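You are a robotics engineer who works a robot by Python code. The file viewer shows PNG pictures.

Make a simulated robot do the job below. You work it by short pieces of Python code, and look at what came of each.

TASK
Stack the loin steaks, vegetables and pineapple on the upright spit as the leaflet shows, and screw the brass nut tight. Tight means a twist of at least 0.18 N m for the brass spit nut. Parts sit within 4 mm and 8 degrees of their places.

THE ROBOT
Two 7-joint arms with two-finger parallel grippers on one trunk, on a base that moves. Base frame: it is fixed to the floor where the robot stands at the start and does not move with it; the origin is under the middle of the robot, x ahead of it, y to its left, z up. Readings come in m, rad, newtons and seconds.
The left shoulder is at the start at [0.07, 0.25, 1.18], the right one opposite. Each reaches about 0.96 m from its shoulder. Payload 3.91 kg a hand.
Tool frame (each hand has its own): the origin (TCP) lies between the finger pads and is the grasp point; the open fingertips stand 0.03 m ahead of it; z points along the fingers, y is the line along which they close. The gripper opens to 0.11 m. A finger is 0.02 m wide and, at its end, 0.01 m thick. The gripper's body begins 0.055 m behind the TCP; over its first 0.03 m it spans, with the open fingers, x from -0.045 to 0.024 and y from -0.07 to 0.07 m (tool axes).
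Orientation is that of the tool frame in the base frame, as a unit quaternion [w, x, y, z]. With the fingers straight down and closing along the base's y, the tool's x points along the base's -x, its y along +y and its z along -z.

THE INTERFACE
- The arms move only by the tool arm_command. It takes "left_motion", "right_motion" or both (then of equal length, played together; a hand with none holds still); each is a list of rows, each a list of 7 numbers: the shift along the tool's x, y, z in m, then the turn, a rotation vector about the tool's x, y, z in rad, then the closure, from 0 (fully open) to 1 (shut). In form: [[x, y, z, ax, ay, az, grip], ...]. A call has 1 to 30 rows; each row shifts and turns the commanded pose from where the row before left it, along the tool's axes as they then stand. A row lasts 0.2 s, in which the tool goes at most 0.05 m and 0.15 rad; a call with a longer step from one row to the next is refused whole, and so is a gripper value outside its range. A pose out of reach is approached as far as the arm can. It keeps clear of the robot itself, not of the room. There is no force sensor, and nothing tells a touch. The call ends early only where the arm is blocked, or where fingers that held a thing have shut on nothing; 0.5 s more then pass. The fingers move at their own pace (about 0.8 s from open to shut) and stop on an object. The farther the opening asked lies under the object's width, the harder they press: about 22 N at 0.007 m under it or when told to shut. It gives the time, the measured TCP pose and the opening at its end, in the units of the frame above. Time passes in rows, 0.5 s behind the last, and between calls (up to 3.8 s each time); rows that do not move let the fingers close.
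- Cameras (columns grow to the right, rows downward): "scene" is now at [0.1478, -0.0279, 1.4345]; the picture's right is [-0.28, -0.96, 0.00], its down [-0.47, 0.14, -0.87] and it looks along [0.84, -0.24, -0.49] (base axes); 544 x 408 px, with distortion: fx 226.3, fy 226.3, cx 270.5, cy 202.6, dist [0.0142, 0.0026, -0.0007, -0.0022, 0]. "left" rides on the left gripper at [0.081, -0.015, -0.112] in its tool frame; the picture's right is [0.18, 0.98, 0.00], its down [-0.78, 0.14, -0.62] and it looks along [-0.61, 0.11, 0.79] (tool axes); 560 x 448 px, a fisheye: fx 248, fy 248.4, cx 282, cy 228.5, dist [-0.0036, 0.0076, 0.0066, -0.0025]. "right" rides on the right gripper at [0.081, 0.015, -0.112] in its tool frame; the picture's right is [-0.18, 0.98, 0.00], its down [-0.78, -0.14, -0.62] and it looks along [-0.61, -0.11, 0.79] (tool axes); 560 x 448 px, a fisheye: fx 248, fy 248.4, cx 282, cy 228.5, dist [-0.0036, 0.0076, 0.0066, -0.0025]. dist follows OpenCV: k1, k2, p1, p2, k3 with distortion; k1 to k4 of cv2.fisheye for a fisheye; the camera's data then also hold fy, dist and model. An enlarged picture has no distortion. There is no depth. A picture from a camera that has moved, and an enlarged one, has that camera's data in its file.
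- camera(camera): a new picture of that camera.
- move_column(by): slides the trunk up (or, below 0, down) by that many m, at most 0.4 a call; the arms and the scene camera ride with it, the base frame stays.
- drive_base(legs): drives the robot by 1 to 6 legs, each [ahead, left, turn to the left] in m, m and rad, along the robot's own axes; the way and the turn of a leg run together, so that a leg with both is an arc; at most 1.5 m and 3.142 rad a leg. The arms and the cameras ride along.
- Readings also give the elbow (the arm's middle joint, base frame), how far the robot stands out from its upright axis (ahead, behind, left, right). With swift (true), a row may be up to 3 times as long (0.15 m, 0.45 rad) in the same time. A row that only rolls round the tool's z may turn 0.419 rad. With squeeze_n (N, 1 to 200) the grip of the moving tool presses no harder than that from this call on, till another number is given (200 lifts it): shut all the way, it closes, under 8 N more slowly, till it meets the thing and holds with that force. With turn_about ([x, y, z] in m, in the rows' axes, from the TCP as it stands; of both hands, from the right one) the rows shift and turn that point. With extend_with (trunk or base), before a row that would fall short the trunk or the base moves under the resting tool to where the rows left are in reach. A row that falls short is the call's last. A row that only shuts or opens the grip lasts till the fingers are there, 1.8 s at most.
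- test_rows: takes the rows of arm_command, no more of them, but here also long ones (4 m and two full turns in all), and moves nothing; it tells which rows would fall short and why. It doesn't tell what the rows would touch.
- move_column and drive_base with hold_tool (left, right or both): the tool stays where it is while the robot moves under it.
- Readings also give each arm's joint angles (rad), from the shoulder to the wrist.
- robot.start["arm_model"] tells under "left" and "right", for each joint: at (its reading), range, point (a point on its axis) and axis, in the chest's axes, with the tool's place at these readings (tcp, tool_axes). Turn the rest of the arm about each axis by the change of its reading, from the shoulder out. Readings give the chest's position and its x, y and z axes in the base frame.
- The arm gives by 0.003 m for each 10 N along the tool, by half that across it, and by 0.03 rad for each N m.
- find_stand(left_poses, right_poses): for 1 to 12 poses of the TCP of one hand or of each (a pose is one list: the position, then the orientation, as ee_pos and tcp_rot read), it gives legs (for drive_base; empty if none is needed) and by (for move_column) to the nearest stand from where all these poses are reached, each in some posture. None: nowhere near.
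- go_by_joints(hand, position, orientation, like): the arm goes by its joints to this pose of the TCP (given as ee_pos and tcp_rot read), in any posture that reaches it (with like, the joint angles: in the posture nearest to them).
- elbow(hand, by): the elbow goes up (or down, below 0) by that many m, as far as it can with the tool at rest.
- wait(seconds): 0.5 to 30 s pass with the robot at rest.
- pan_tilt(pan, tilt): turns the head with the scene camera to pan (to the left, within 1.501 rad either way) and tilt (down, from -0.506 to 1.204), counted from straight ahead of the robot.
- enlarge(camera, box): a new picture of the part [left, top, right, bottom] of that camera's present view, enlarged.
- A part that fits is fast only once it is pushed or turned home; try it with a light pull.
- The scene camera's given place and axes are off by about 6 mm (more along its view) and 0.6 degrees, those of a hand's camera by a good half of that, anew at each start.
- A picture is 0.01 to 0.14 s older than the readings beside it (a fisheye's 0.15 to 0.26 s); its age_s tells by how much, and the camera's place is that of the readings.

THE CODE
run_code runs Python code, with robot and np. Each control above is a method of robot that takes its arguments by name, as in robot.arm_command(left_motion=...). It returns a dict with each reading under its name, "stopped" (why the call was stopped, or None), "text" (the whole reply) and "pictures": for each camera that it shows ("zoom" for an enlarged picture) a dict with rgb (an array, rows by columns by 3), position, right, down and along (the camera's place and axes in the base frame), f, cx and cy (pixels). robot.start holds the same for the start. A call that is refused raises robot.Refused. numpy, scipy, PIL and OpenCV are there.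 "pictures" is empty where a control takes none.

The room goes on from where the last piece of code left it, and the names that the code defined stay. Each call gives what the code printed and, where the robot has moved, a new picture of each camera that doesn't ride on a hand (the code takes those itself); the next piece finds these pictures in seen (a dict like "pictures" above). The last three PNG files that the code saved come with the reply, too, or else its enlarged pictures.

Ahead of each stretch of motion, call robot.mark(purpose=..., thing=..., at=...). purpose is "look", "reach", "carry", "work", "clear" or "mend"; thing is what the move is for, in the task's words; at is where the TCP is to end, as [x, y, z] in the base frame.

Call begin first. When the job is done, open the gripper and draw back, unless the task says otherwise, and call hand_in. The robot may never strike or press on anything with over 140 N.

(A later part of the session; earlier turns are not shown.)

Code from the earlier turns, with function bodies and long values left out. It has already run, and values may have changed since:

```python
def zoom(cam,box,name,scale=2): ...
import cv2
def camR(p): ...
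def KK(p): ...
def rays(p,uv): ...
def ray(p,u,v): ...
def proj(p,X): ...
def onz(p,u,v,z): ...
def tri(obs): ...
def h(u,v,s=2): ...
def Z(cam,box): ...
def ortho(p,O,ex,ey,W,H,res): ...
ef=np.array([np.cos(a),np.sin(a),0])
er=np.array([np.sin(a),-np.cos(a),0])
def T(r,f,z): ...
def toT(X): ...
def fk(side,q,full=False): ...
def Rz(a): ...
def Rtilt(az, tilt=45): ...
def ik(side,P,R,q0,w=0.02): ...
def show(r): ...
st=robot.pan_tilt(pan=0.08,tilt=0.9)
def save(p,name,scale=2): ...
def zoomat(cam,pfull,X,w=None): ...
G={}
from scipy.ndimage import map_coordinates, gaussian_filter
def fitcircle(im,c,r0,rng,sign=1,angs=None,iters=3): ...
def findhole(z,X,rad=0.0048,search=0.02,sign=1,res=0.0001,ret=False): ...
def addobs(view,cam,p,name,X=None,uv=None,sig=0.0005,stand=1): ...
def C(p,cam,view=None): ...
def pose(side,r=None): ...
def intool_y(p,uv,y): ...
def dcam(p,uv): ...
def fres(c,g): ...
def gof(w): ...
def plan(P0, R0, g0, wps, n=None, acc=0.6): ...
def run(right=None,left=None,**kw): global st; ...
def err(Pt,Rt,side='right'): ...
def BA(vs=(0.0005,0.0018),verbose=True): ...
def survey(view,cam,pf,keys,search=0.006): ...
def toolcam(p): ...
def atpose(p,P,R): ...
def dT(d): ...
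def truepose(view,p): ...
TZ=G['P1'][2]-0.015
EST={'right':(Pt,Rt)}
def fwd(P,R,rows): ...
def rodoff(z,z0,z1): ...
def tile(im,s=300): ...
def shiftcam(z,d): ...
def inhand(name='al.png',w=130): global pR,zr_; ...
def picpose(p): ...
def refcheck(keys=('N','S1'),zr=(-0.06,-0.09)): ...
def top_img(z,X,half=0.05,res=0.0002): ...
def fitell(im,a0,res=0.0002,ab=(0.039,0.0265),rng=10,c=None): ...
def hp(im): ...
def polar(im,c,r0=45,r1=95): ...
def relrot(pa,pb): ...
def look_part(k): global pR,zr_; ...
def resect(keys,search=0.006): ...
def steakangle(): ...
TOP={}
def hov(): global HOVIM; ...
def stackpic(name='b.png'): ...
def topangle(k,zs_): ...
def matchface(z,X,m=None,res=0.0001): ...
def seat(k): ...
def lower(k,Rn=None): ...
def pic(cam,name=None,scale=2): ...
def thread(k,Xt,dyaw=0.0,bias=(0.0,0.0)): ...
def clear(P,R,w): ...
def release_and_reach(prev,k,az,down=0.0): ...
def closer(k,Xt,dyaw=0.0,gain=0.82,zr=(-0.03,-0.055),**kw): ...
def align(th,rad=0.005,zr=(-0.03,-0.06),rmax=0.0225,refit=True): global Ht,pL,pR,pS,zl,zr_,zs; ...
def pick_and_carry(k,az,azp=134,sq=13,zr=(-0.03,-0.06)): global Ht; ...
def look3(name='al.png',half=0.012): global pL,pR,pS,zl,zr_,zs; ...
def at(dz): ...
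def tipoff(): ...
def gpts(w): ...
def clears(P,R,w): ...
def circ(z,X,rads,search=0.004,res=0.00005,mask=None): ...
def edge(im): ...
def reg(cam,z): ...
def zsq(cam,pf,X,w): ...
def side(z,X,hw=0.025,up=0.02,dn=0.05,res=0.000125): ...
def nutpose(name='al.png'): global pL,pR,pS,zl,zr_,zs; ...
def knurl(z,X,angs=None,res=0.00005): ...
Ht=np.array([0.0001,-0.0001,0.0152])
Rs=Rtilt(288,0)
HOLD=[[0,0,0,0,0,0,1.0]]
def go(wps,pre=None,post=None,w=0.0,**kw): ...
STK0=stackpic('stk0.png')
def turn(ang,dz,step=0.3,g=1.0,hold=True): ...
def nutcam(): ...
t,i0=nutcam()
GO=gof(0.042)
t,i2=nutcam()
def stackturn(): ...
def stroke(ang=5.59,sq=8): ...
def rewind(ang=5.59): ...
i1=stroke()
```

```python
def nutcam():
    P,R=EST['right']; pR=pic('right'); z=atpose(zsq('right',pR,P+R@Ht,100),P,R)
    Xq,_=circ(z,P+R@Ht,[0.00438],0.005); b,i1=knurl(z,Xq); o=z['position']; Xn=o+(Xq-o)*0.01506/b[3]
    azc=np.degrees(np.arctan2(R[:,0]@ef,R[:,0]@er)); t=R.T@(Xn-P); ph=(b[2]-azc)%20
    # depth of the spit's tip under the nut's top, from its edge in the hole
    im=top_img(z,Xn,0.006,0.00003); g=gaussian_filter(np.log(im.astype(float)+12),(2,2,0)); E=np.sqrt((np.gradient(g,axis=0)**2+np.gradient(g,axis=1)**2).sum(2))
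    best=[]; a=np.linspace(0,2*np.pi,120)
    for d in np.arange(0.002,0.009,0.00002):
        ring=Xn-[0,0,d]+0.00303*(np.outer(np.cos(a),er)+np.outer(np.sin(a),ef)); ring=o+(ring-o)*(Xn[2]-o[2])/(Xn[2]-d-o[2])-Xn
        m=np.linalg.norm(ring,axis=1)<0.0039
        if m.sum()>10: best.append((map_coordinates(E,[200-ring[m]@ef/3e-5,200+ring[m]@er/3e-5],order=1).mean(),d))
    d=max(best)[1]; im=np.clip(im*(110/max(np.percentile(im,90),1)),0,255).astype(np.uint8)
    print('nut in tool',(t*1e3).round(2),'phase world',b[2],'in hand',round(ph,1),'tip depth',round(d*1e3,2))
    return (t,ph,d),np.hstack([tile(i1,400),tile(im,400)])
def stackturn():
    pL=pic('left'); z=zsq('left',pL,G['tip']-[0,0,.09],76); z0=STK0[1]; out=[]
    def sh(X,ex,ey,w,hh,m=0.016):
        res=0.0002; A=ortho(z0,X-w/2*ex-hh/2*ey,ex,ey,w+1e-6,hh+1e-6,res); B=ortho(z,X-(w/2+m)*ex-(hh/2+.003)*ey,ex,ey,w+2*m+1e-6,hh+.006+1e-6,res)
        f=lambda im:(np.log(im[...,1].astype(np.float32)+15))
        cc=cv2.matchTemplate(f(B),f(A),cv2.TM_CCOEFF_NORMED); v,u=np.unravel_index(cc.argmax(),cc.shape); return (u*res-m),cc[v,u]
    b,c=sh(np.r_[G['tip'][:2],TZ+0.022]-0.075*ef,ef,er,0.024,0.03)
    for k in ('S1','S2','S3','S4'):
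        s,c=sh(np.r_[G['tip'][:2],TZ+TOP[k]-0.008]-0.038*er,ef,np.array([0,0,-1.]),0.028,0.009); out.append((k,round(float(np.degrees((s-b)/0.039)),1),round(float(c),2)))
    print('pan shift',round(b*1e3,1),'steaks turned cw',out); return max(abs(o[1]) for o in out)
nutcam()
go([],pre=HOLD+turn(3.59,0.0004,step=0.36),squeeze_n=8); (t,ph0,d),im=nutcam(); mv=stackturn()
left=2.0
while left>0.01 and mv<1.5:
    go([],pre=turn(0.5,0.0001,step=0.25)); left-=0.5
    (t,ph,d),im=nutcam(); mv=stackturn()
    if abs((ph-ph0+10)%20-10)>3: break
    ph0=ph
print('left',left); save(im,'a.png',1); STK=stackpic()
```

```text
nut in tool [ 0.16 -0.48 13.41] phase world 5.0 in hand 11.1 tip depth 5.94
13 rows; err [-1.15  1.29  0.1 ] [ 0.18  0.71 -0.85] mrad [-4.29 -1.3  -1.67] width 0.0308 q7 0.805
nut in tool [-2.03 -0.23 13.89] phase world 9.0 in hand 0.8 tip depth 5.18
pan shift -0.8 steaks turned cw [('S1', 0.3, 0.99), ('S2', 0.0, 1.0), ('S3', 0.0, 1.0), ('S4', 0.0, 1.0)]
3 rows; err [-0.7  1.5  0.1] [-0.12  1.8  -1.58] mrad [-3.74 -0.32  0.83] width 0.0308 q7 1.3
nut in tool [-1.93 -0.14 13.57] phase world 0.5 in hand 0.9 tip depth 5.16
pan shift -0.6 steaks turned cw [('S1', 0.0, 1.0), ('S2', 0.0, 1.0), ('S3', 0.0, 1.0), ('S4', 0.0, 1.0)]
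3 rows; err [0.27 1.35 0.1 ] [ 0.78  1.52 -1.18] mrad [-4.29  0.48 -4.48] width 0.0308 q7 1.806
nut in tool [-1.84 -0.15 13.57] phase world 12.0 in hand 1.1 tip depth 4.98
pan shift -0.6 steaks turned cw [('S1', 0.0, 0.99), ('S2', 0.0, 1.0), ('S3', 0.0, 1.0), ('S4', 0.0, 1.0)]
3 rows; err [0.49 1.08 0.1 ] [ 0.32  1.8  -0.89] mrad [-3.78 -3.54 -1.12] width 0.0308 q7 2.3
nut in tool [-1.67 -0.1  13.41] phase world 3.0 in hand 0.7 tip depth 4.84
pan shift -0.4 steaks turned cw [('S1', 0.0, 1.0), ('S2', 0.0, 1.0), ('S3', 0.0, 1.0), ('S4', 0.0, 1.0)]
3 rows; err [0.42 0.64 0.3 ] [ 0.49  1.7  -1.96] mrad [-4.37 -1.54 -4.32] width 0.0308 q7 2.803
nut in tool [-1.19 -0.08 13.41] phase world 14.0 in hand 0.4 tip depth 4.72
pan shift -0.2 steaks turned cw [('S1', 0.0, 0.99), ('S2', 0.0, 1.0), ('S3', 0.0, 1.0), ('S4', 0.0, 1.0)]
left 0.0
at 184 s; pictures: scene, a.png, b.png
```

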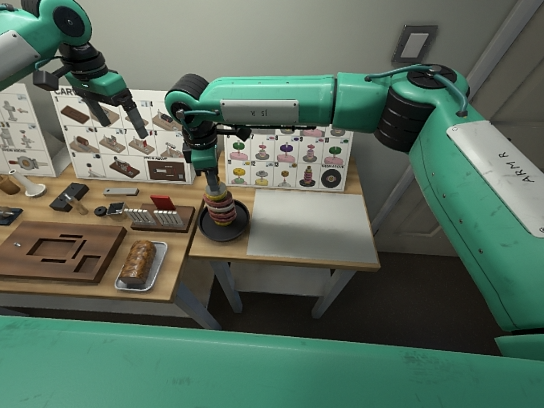

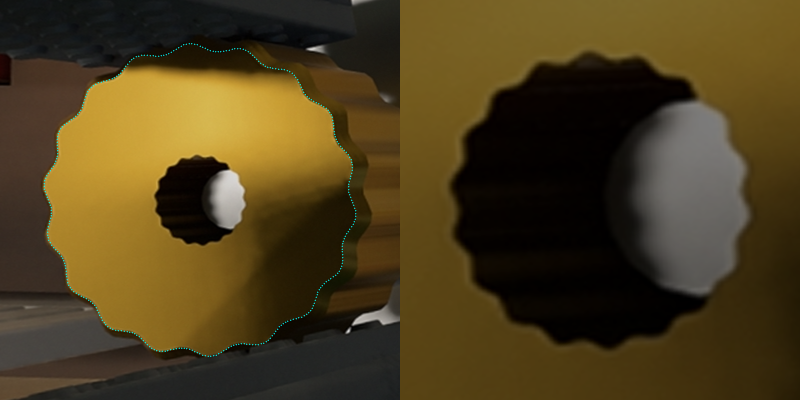

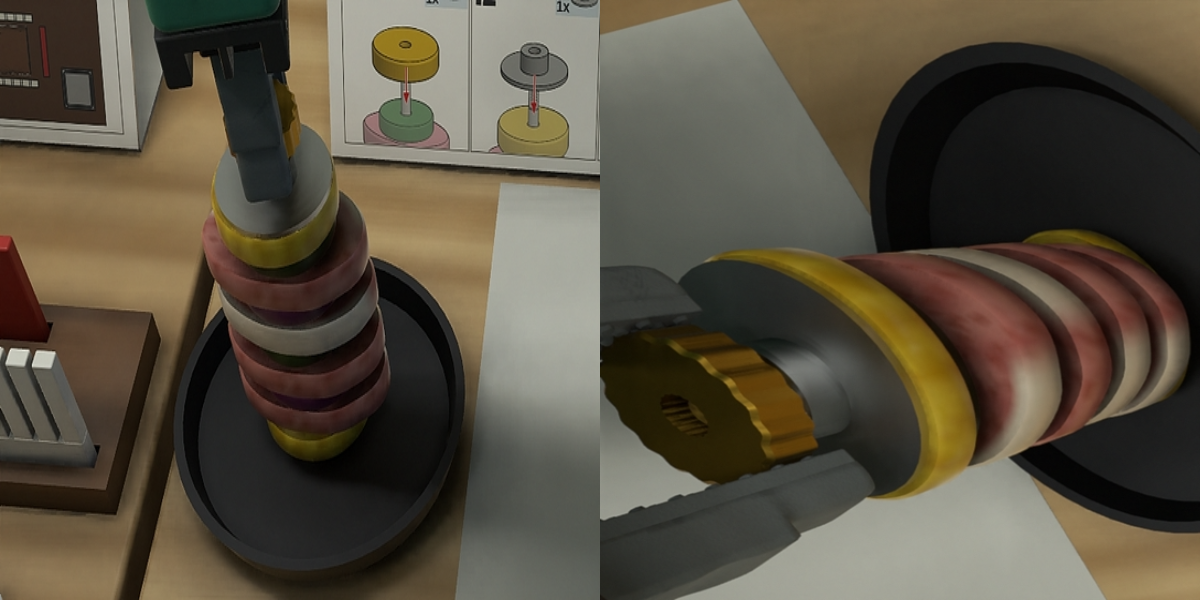

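```python
go([],pre=[[0,0,0,0,0,0,GO]]+turn(-5.236,-0.0008,step=0.4,g=GO)); (t,ph0,d),im=nutcam(); Xt=nutpose()
go([],pre=[[float(t[0])*0.6,float(t[1])*0.6,0,0,0,0,GO]]+HOLD+turn(0.4,0.0001,step=0.2),squeeze_n=10); (t,ph0,d),im=nutcam(); mv=stackturn()
left=4.8
while left>0.39 and mv<1.5:
    go([],pre=turn(0.4,0.00008,step=0.2)); left-=0.4
    (t,ph,d),im=nutcam(); mv=stackturn()
    if abs((ph-ph0+10)%20-10)>1.5: break
    ph0=ph
print('left',left); save(im,'a.png',1); STK=stackpic()
```

```text
17 rows; err [-1.14  0.41  0.5 ] [-1.92  0.64 -1.05] mrad [-1.67 -0.6   6.82] width 0.0416 q7 -2.438
nut in tool [ 0.39 -1.15 14.87] phase world 13.5 in hand 19.9 tip depth 4.72
left reg [-0.9 -0.  -0. ] 0.77
scene reg [-0.3  0.3  0. ] 0.63
nut top - tip [0.01 0.   4.71] [0.0001, 0.0001] expected [0.   0.   5.38] in tool [ 0.15 -1.16 15.2 ]
5 rows; err [-1.12  1.05  1.4 ] [-1.41  0.6  -0.75] mrad [-3.06  1.23  3.77] width 0.0311 q7 -2.037
nut in tool [ 0.12 -0.15 15.2 ] phase world 10.5 in hand 19.8 tip depth 4.62
pan shift -0.4 steaks turned cw [('S1', 0.3, 1.0), ('S2', 0.3, 1.0), ('S3', 0.3, 1.0), ('S4', 0.0, 1.0)]
3 rows; err [-0.8   1.09  1.38] [-1.34  0.49 -0.79] mrad [-1.52  1.8   0.48] width 0.0311 q7 -1.635
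nut in tool [ 0.1  -0.15 15.2 ] phase world 7.5 in hand 19.7 tip depth 4.54
pan shift -0.2 steaks turned cw [('S1', 0.0, 0.99), ('S2', 0.0, 1.0), ('S3', 0.0, 1.0), ('S4', 0.0, 1.0)]
3 rows; err [-0.49  0.99  1.36] [-0.72  0.86  0.01] mrad [-3.66  0.96 -1.85] width 0.0311 q7 -1.234
nut in tool [ 0.02 -0.19 15.37] phase world 5.0 in hand 0.1 tip depth 4.5
pan shift -0.2 steaks turned cw [('S1', 0.0, 1.0), ('S2', 0.0, 1.0), ('S3', 0.0, 1.0), ('S4', 0.0, 1.0)]
3 rows; err [0.93 1.65 0.04] [-0.65  1.92 -0.55] mrad [-5.48 -0.23  1.1 ] width 0.0311 q7 -0.838
nut in tool [ 0.1  -0.17 15.2 ] phase world 2.0 in hand 0.0 tip depth 4.42
pan shift -0.6 steaks turned cw [('S1', 0.3, 1.0), ('S2', 0.3, 1.0), ('S3', 0.3, 1.0), ('S4', 0.3, 1.0)]
3 rows; err [1.09 1.31 0.02] [0.29 0.26 0.32] mrad [-4.38  0.39  1.98] width 0.0311 q7 -0.436
nut in tool [-0.19 -0.23 15.53] phase world 19.0 in hand 20.0 tip depth 4.38
pan shift -0.2 steaks turned cw [('S1', 0.0, 1.0), ('S2', 0.0, 1.0), ('S3', 0.0, 1.0), ('S4', 0.3, 1.0)]
3 rows; err [0.84 0.99 0.1 ] [ 0.66  2.18 -0.18] mrad [-6.12 -3.43  4.55] width 0.0311 q7 -0.038
nut in tool [-0.37 -0.26 15.7 ] phase world 17.0 in hand 0.9 tip depth 4.32
pan shift -0.2 steaks turned cw [('S1', 0.3, 0.99), ('S2', 0.3, 0.99), ('S3', 0.3, 0.99), ('S4', 0.3, 0.99)]
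3 rows; err [-0.25  0.95  1.28] [ 0.59 -0.74 -0.19] mrad [-8.8  -3.54  1.62] width 0.0311 q7 0.36
nut in tool [-0.34 -0.23 15.37] phase world 14.5 in hand 1.3 tip depth 4.3
pan shift 0.0 steaks turned cw [('S1', 0.0, 1.0), ('S2', 0.0, 1.0), ('S3', 0.0, 1.0), ('S4', 0.3, 1.0)]
3 rows; err [-0.31  0.22  0.26] [-0.81  1.22 -0.25] mrad [-5.85 -1.98  5.56] width 0.0311 q7 0.759
nut in tool [-1.   -0.18 15.53] phase world 13.0 in hand 2.7 tip depth 4.2
pan shift -0.2 steaks turned cw [('S1', 0.0, 0.99), ('S2', 0.3, 1.0), ('S3', 0.0, 1.0), ('S4', 0.3, 1.0)]
3 rows; err [-1.46  1.95  0.54] [-0.64  1.76  0.25] mrad [-2.01 -1.54 -0.33] width 0.0312 q7 1.166
nut in tool [-2.89 -0.25 16.03] phase world 12.0 in hand 4.6 tip depth 4.16
pan shift -0.6 steaks turned cw [('S1', 0.3, 1.0), ('S2', 0.3, 1.0), ('S3', 0.3, 1.0), ('S4', 0.3, 1.0)]
left 1.6
at 196 s; pictures: scene, al.png, a.png, b.png
```

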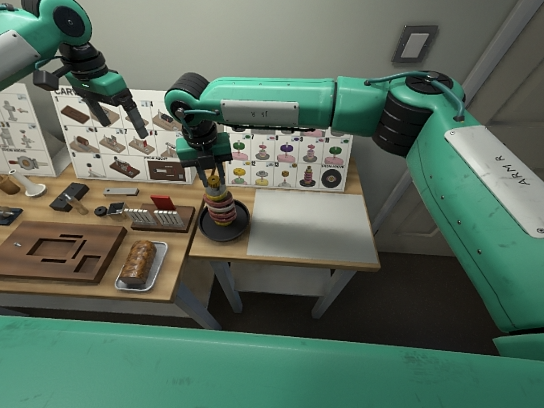

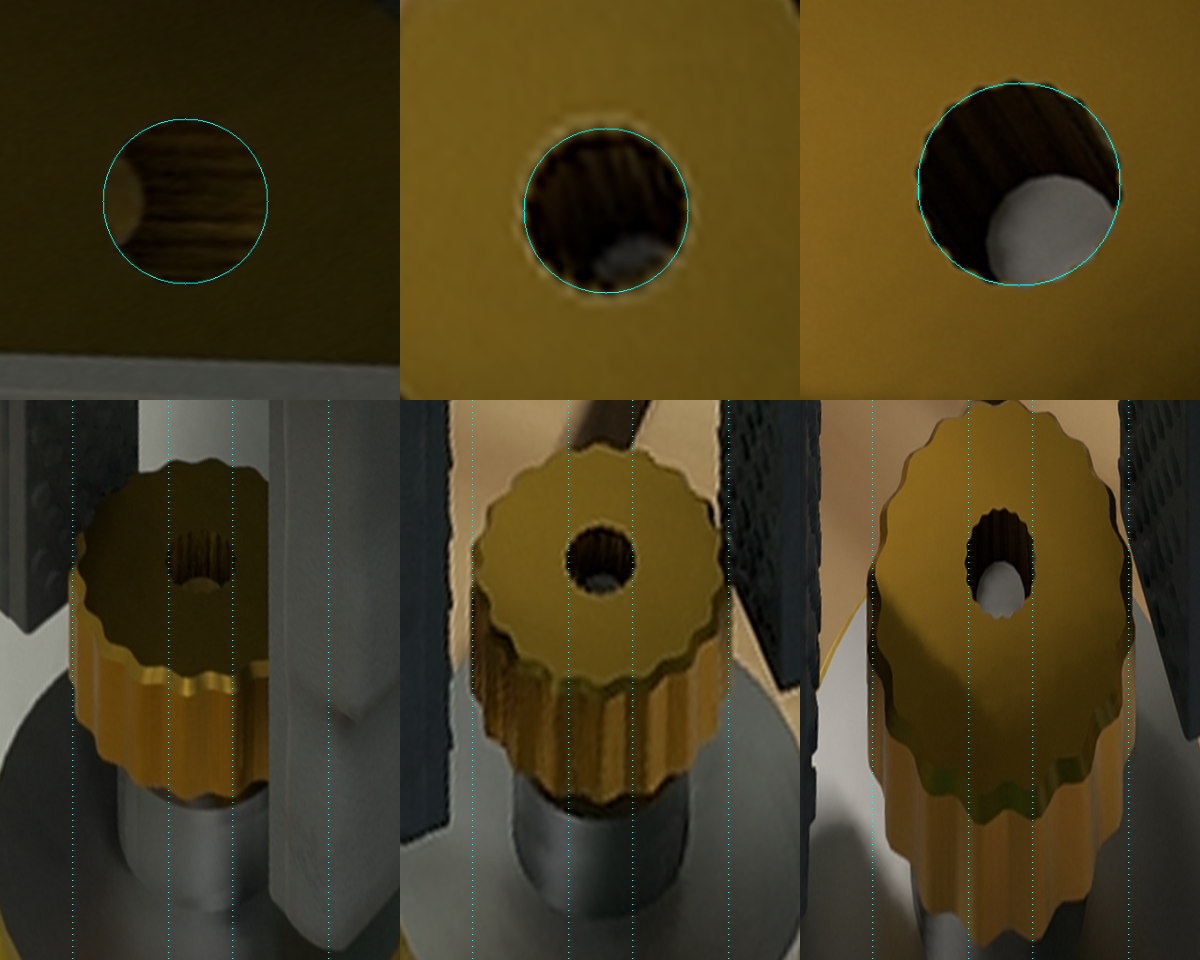

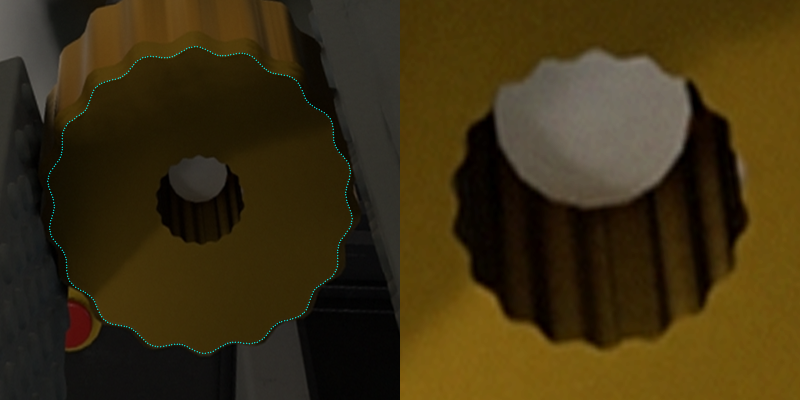

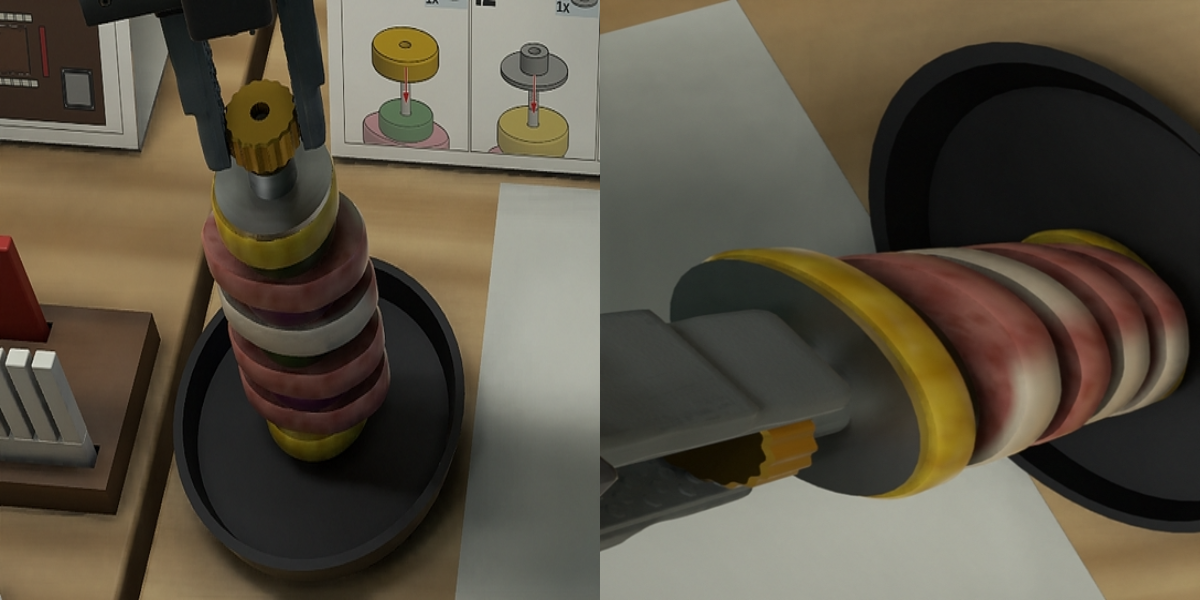

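```python
ph0=ph; first=True; left=1.6
while left>0.25:
    rows=turn(0.26,0.00015,step=0.13)
    if first: rows[0][0]-=0.001; first=False
    go([],pre=rows,squeeze_n=14); left-=0.26
    (t,ph,d),im=nutcam(); mv=stackturn(); slip=(ph-ph0+3)%20-3; print('  slip',round(slip,1)); ph0=ph
    if slip>8 or mv>1.5: break
print('left',left); save(im,'a.png',1); STK=stackpic()
```

```text
3 rows; err [-0.3   1.83  2.19] [-1.45  2.19  0.08] mrad [-2.49 -1.01  8.06] width 0.0306 q7 1.419
nut in tool [-1.88 -0.16 15.87] phase world 3.5 in hand 11.0 tip depth 4.12
pan shift -0.6 steaks turned cw [('S1', 0.3, 1.0), ('S2', 0.3, 1.0), ('S3', 0.3, 1.0), ('S4', 0.3, 1.0)]
  slip 6.4
3 rows; err [-0.06  1.79  2.24] [-1.19  1.2   1.4 ] mrad [-2.65 -1.03  6.43] width 0.0305 q7 1.681
nut in tool [-1.69 -0.1  15.7 ] phase world 8.5 in hand 10.9 tip depth 3.98
pan shift -0.6 steaks turned cw [('S1', 0.3, 0.99), ('S2', 0.3, 1.0), ('S3', 0.3, 1.0), ('S4', 0.3, 1.0)]
  slip -0.1
3 rows; err [0.12 1.67 2.39] [-1.04  1.5   0.99] mrad [-0.74 -2.69 10.66] width 0.0305 q7 1.937
nut in tool [-1.65 -0.11 15.7 ] phase world 13.5 in hand 10.8 tip depth 3.92
pan shift -0.4 steaks turned cw [('S1', 0.0, 1.0), ('S2', 0.3, 1.0), ('S3', 0.3, 1.0), ('S4', 0.3, 1.0)]
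  slip -0.1
3 rows; err [-0.35  2.3   1.74] [-0.16  1.54 -1.08] mrad [-0.79 -0.8   3.1 ] width 0.0305 q7 2.203
nut in tool [-1.6  -0.13 15.7 ] phase world 19.0 in hand 11.2 tip depth 3.88
pan shift -0.4 steaks turned cw [('S1', 0.0, 0.99), ('S2', 0.3, 1.0), ('S3', 0.3, 1.0), ('S4', 0.3, 1.0)]
  slip 0.4
3 rows; err [-0.17  2.16  1.79] [-1.14  0.45  1.39] mrad [-2.6   2.55  3.09] width 0.0306 q7 2.463
nut in tool [-1.73 -0.14 15.87] phase world 4.0 in hand 11.1 tip depth 3.82
pan shift -0.4 steaks turned cw [('S1', 0.0, 1.0), ('S2', 0.0, 1.0), ('S3', 0.3, 1.0), ('S4', 0.3, 1.0)]
  slip -0.1
3 rows; err [-0.13  1.86  1.94] [-0.72  0.07  1.04] mrad [-0.42 -0.99  4.64] width 0.0305 q7 2.723
nut in tool [-1.7  -0.17 15.87] phase world 9.5 in hand 11.5 tip depth 3.76
pan shift -0.4 steaks turned cw [('S1', 0.3, 1.0), ('S2', 0.3, 1.0), ('S3', 0.3, 1.0), ('S4', 0.3, 1.0)]
  slip 0.4
left 0.040000000000000036
at 200 s; pictures: scene, a.png, b.png
```

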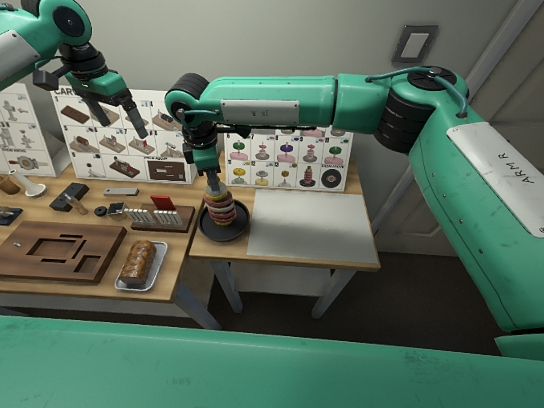

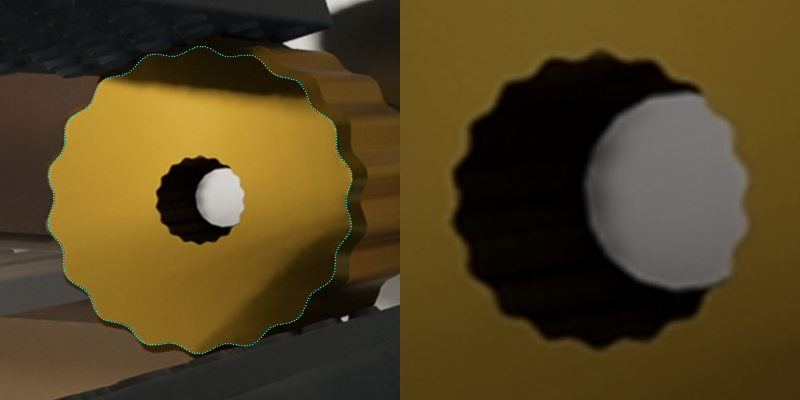

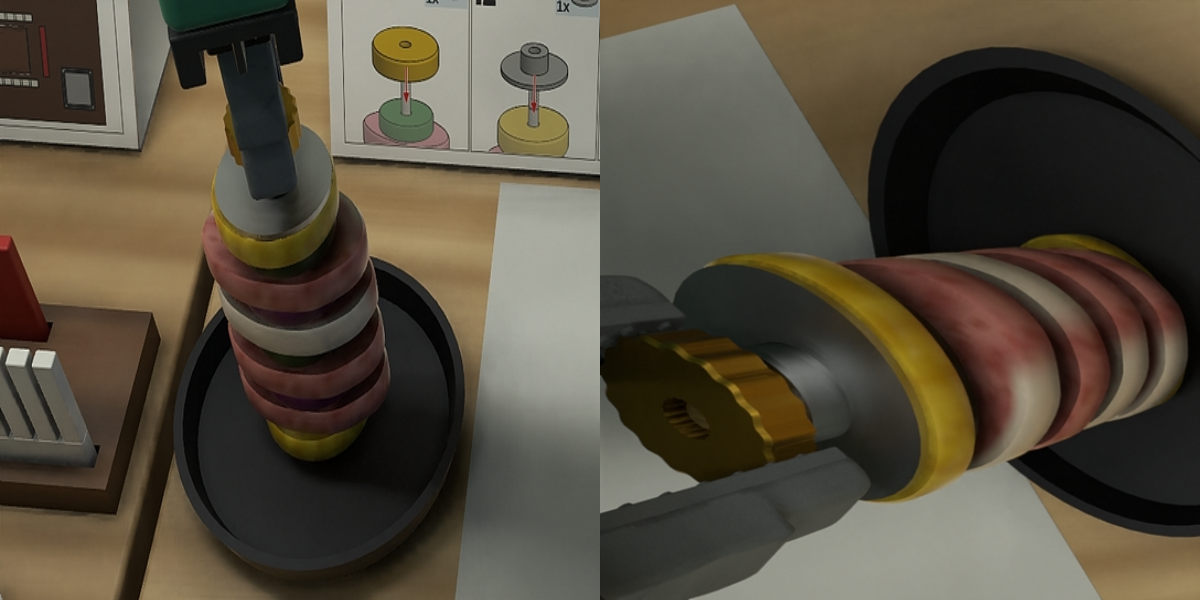

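```python
def bgshot():
    return [Z('right',b) for b in ([120,40,240,160],[320,20,440,140])]
def bgturn(A,B):
    # turn of the hand about its own z between two shots, from the far background
    out=[]; Ds=[];Es=[]
    for a,b in zip(A,B):
        ga=cv2.cvtColor(a['rgb'],cv2.COLOR_RGB2GRAY); gb=cv2.cvtColor(b['rgb'],cv2.COLOR_RGB2GRAY)
        ga=cv2.GaussianBlur(ga,(0,0),1.2); gb=cv2.GaussianBlur(gb,(0,0),1.2)
        p=cv2.goodFeaturesToTrack(ga,60,0.03,15)
        if p is None: continue
        q,s,_=cv2.calcOpticalFlowPyrLK(ga,gb,p,None,winSize=(31,31)); s=s.ravel()==1
        da=rays(toolcam(a),p[s]); db=rays(toolcam(b),q[s]); k=np.cross([0,0,1.],da)
        out.append(round(float(np.median(-((db-da)*k).sum(1)/(k*k).sum(1)))*1e3,2)); Ds.append(np.median(np.abs(q[s]-p[s]).reshape(-1,2),0).round(2))
    return out,Ds
A=bgshot()
go([],pre=[[0,0,0,0,0,0,GO]]); B=bgshot(); print('spring-back mrad',bgturn(A,B))
go([],pre=turn(-5.236,0,step=0.4,g=GO)); (t,ph0,d),im=nutcam(); Xt=nutpose()
save(np.hstack([a['rgb'] for a in A]),'a.png',1)
```

```text
1 rows; err [-0.99  2.41  0.74] [-1.32  1.33  0.08] mrad [-1.61 -1.66  2.59] width 0.0417 q7 2.723
spring-back mrad ([43.79, 50.72], [array([ 5.45, 28.6 ], dtype=float32), array([10.13, 21.71], dtype=float32)])
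16 rows; err [-0.97  1.37  0.74] [-2.5   0.22 -0.48] mrad [-3.7   0.91  6.32] width 0.0417 q7 -2.512
nut in tool [-1.17 -0.71 14.38] phase world 9.0 in hand 11.0 tip depth 3.8
left reg [-1.7 -0.  -0. ] 0.77
scene reg [-0.3 -0.1 -0. ] 0.6
nut top - tip [ 0.06 -0.06  4.27] [0.0, 0.0] expected [ 0.96 -0.65  3.74] in tool [-1.67 -0.86 15.2 ]
at 205 s; pictures: scene, al.png, a.png
```

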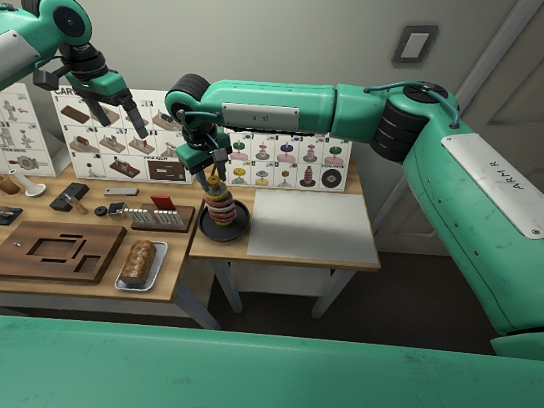

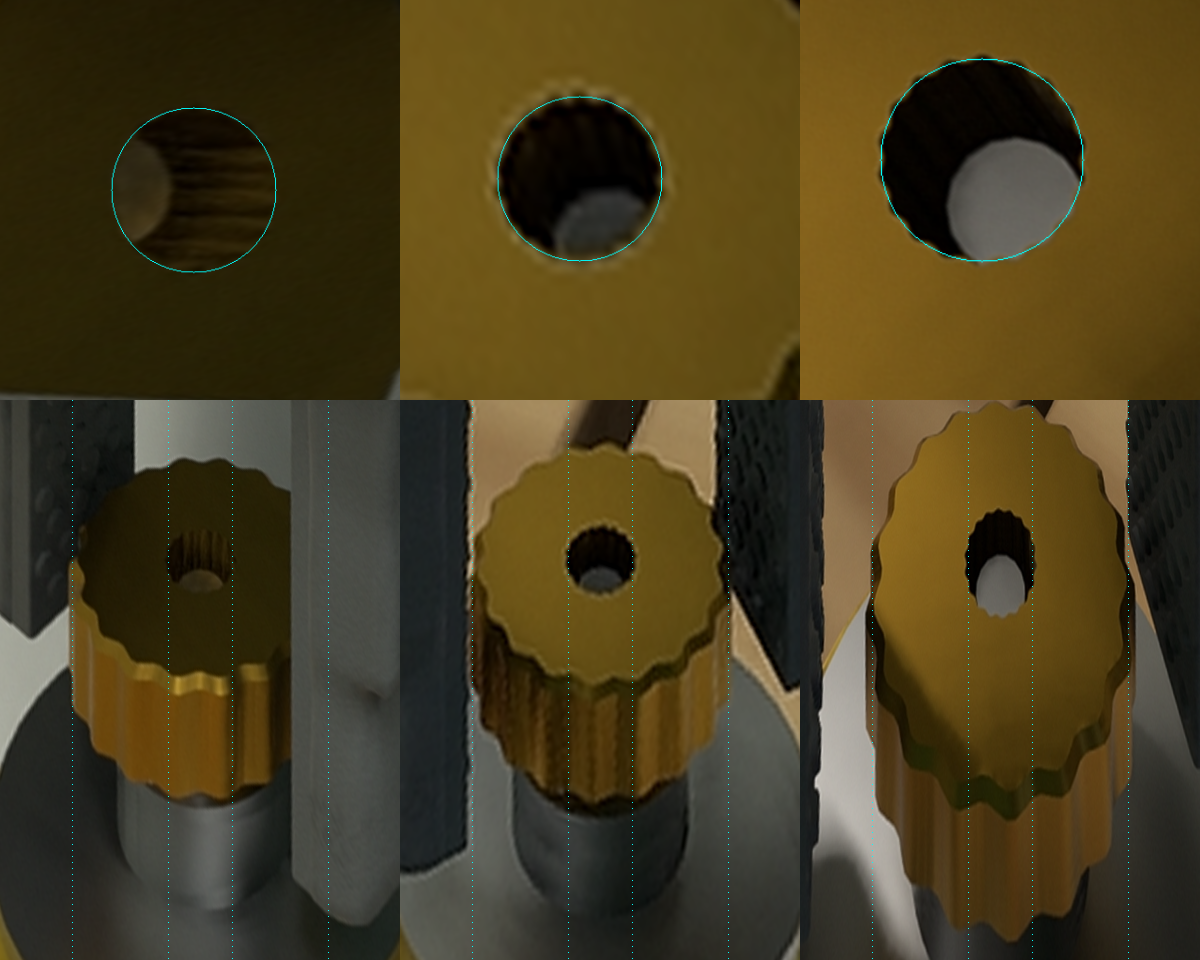

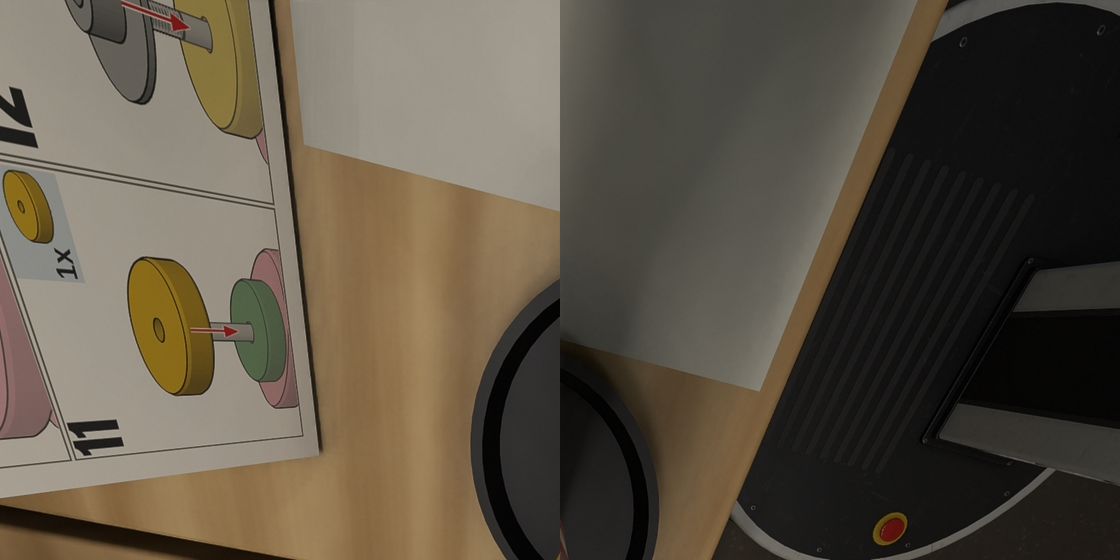

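```python
go([],pre=[[float(t[0])*0.7,float(t[1])*0.7,0,0,0,0,GO]]+HOLD+turn(0.26,0.0001,step=0.13),squeeze_n=14); (t,ph,d),im=nutcam(); mv=stackturn(); left=5.236-0.26
slip=(ph-ph0+3)%20-3; ph0=ph; print('  slip',round(slip,1))
while left>0.25 and slip<6 and mv<1.5:
    go([],pre=turn(0.26,0.00006,step=0.13,hold=False)); left-=0.26
    (t,ph,d),im=nutcam(); mv=stackturn(); slip=(ph-ph0+3)%20-3; print('  slip',round(slip,1)); ph0=ph
print('left',left); save(im,'a.png',1); STK=stackpic()
```

```text
5 rows; err [-1.36  2.32  1.44] [-2.97  1.6  -0.07] mrad [-1.52  1.08  6.32] width 0.0314 q7 -2.255
nut in tool [ 0.21 -0.08 14.38] phase world 9.0 in hand 5.9 tip depth 3.8
pan shift -0.4 steaks turned cw [('S1', 0.3, 1.0), ('S2', 0.3, 1.0), ('S3', 0.3, 1.0), ('S4', 0.3, 1.0)]
  slip 14.9
left 4.976
at 207 s; pictures: scene, a.png, b.png
```

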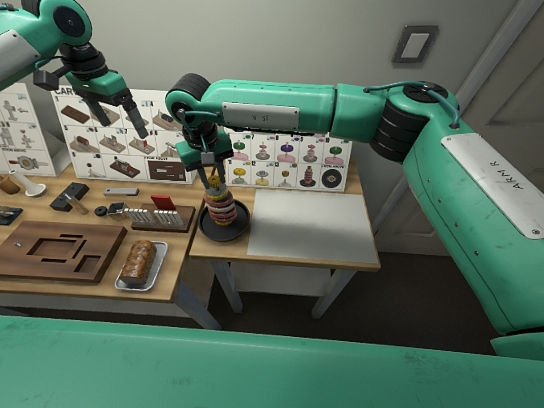

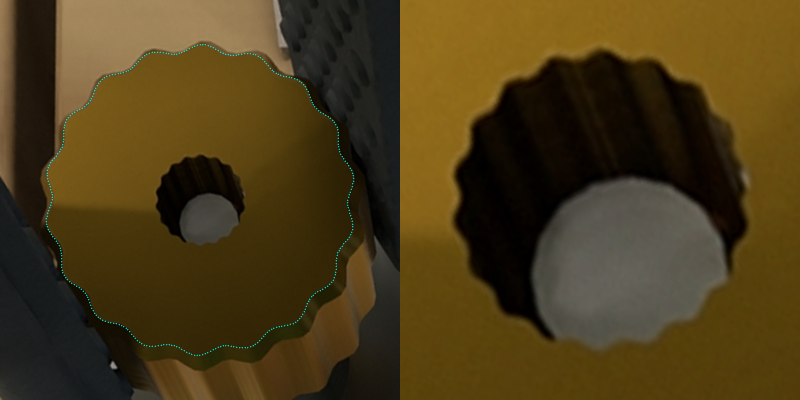

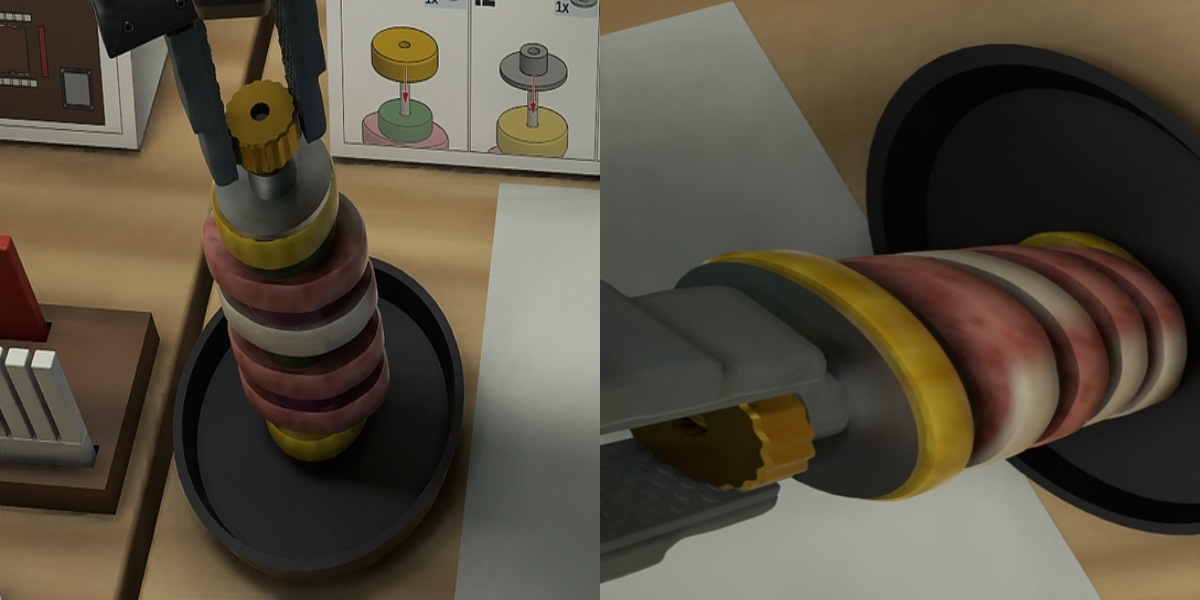

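```python
def steps(sq,n,ang=0.26):
    global left,ph0,mv,im,t,d
    for i in range(n):
        if left<ang: break
        go([],pre=turn(ang,0.00006,step=0.13),squeeze_n=sq); left-=ang
        (t,ph,d),im=nutcam(); mv=stackturn(); slip=(ph-ph0+3)%20-3; print('  slip',round(slip,1)); ph0=ph
        if slip>10 or mv>1.5: break
    print('left',left)
steps(14,6)
save(im,'a.png',1)
```

```text
3 rows; err [-1.17  2.5   1.5 ] [-1.67  1.77  1.47] mrad [-1.15 -0.07  6.15] width 0.0305 q7 -1.997
nut in tool [ 0.3  -0.13 14.54] phase world 9.0 in hand 0.8 tip depth 3.82
pan shift -0.2 steaks turned cw [('S1', 0.0, 0.99), ('S2', 0.3, 1.0), ('S3', 0.3, 1.0), ('S4', 0.3, 1.0)]
  slip 14.9
left 4.716
at 208 s; pictures: scene, a.png
```

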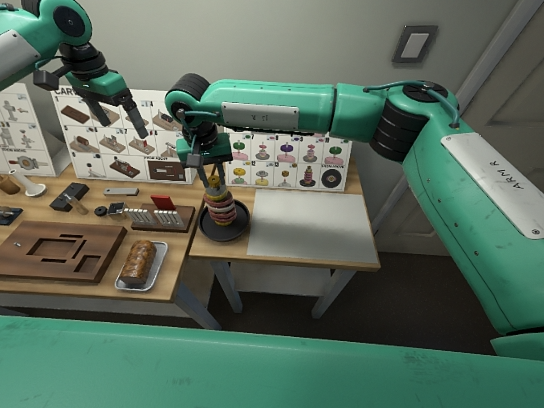

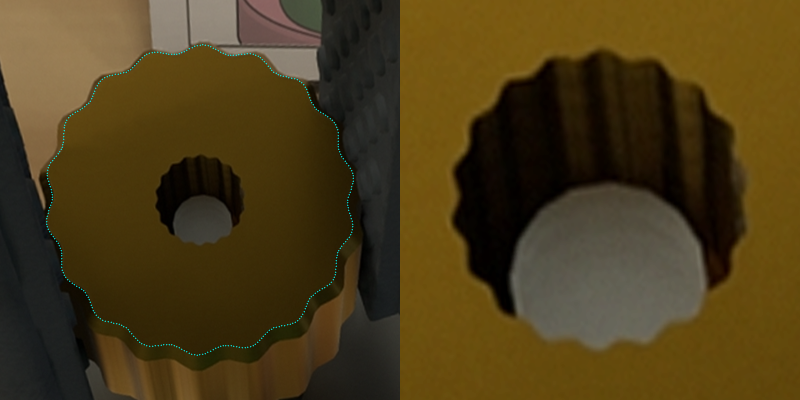

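```python
steps(14,8)
save(im,'a.png',1)
```

```text
3 rows; err [-0.99  3.11  0.76] [-1.62  1.23 -0.03] mrad [-4.7  -0.68 12.26] width 0.0316 q7 -1.744
nut in tool [ 0.72 -0.15 14.54] phase world 8.0 in hand 14.7 tip depth 3.78
pan shift -0.2 steaks turned cw [('S1', 0.3, 0.99), ('S2', 0.3, 1.0), ('S3', 0.3, 1.0), ('S4', 0.3, 1.0)]
  slip 13.9
left 4.456
at 209 s; pictures: scene, a.png
```

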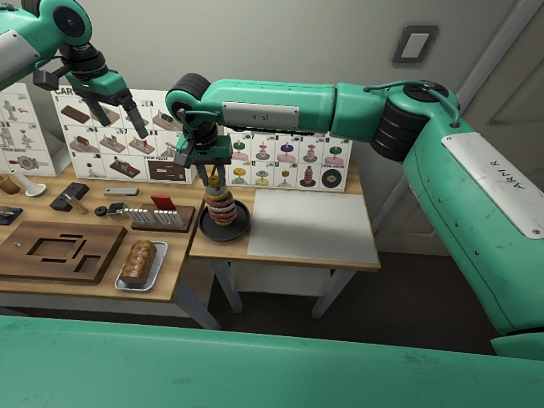

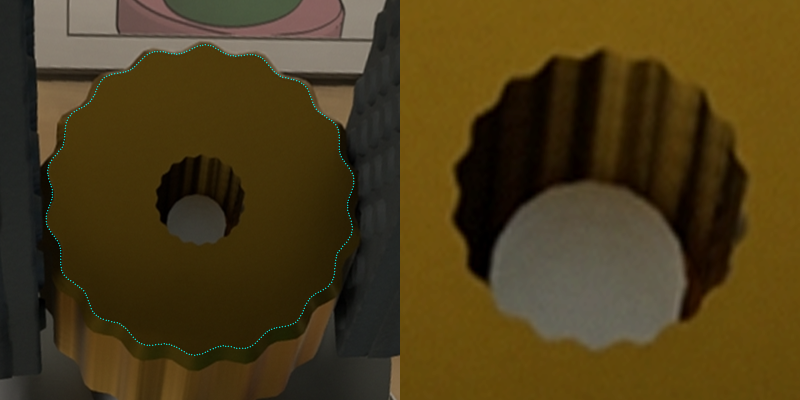

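```python
steps(22,1)
steps(22,12)
save(im,'a.png',1); STK=stackpic()
```

```text
3 rows; err [-0.59  3.09  0.82] [0.09 2.02 0.57] mrad [-1.98 -0.08  9.12] width 0.0303 q7 -1.482
nut in tool [ 0.64 -0.14 14.54] phase world 8.0 in hand 9.6 tip depth 3.82
pan shift -0.2 steaks turned cw [('S1', 0.0, 0.99), ('S2', 0.3, 1.0), ('S3', 0.3, 1.0), ('S4', 0.3, 1.0)]
  slip 14.9
left 4.196000000000001
3 rows; err [0.67 1.82 1.08] [-0.51  1.    0.02] mrad [-5.7   2.77  7.65] width 0.0317 q7 -1.22
nut in tool [-0.05 -0.19 14.71] phase world 2.5 in hand 19.0 tip depth 3.82
pan shift -0.2 steaks turned cw [('S1', 0.3, 0.99), ('S2', 0.3, 1.0), ('S3', 0.3, 1.0), ('S4', 0.3, 1.0)]
  slip 9.4
3 rows; err [0.17 0.32 0.94] [-1.    0.7  -0.06] mrad [-1.8  -2.56  2.64] width 0.0312 q7 -0.951
nut in tool [-0.04 -0.1  14.71] phase world 1.0 in hand 12.4 tip depth 3.88
pan shift -0.2 steaks turned cw [('S1', 0.3, 1.0), ('S2', 0.3, 1.0), ('S3', 0.3, 1.0), ('S4', 0.6, 1.0)]
  slip 13.4
left 3.676000000000001
at 211 s; pictures: scene, a.png, b.png
```

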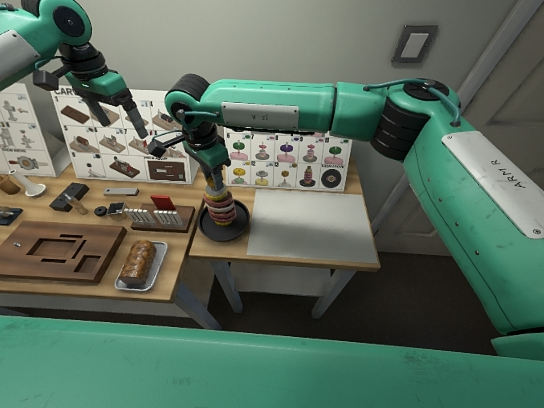

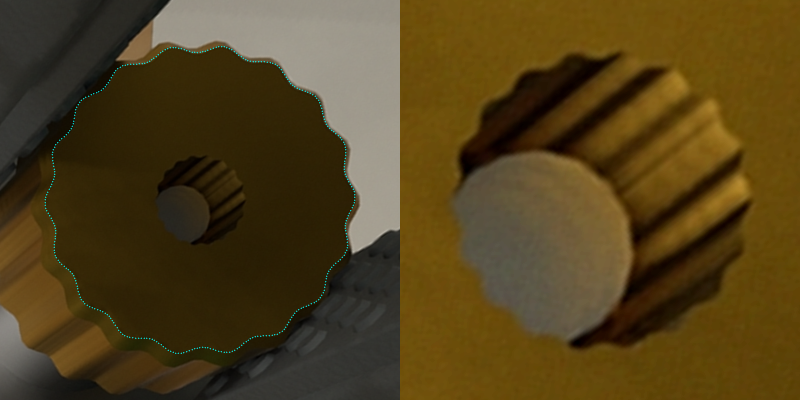

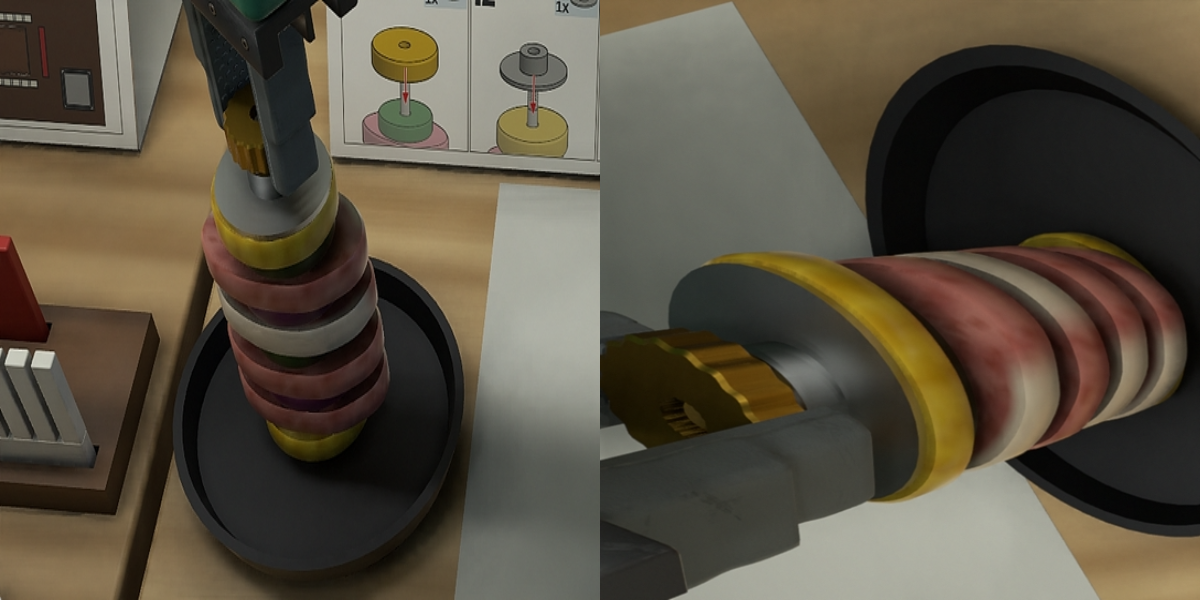

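```python
P,R=EST['right']; end=P+[0,0,0.09]+0.20*er-0.08*ef
robot.mark(purpose='clear',thing='brass spit nut',at=end.tolist())
go([],pre=[[0,0,0,0,0,0,gof(0.05)]]); nutcam()
go([dict(P=P+[0,0,0.065],R=R,v=0.12,b=0.025),dict(P=end,g=0.0)])
stackturn(); show(st)
pS=pic('scene'); pL=pic('left'); pR=pic('right','a.png',1.5)
save(Z('scene',[160,160,290,258]),'b.png',2)
save(zsq('left',pL,G['tip']-[0,0,.08],90),'c.png',1.6)
```

```text
1 rows; err [-0.65  2.36  1.34] [-0.32  2.    0.25] mrad [-3.48  5.11  0.99] width 0.0499 q7 -0.951
nut in tool [-0.32 -0.66 14.54] phase world 4.0 in hand 15.4 tip depth 3.76
9 rows; err [-0.57  1.2   0.44] [-2.    0.29 -1.4 ] mrad [2.75 2.9  2.04] width 0.1099 q7 -0.806
pan shift 0.0 steaks turned cw [('S1', 0.3, 0.99), ('S2', 0.3, 1.0), ('S3', 0.3, 1.0), ('S4', 0.3, 0.99)]
stopped None
clock 213.9
left_ee_pos [0.6482, 0.1845, 1.1608]
left_tcp_rot [-0.002, -0.208, 0.978, -0.002]
left_grip_width 0.1099
left_joint angles [1.587, 1.047, -1.346, 1.637, 1.595, -1.808, 0.257]
right_ee_pos [0.8282, -0.2305, 1.1563]
right_tcp_rot [0.0, -0.024, 1.0, 0.002]
right_grip_width 0.1099
right_joint angles [1.707, 0.412, -1.461, 2.023, -1.393, 1.658, -0.806]
right_elbow [1.0808, -0.5033, 1.3065]
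robot x, y, heading [0.4862, -0.5215, 0.752]
chest position [0.4915, -0.5181, 1.2568]
at 214 s; pictures: scene, a.png, b.png, c.png
```

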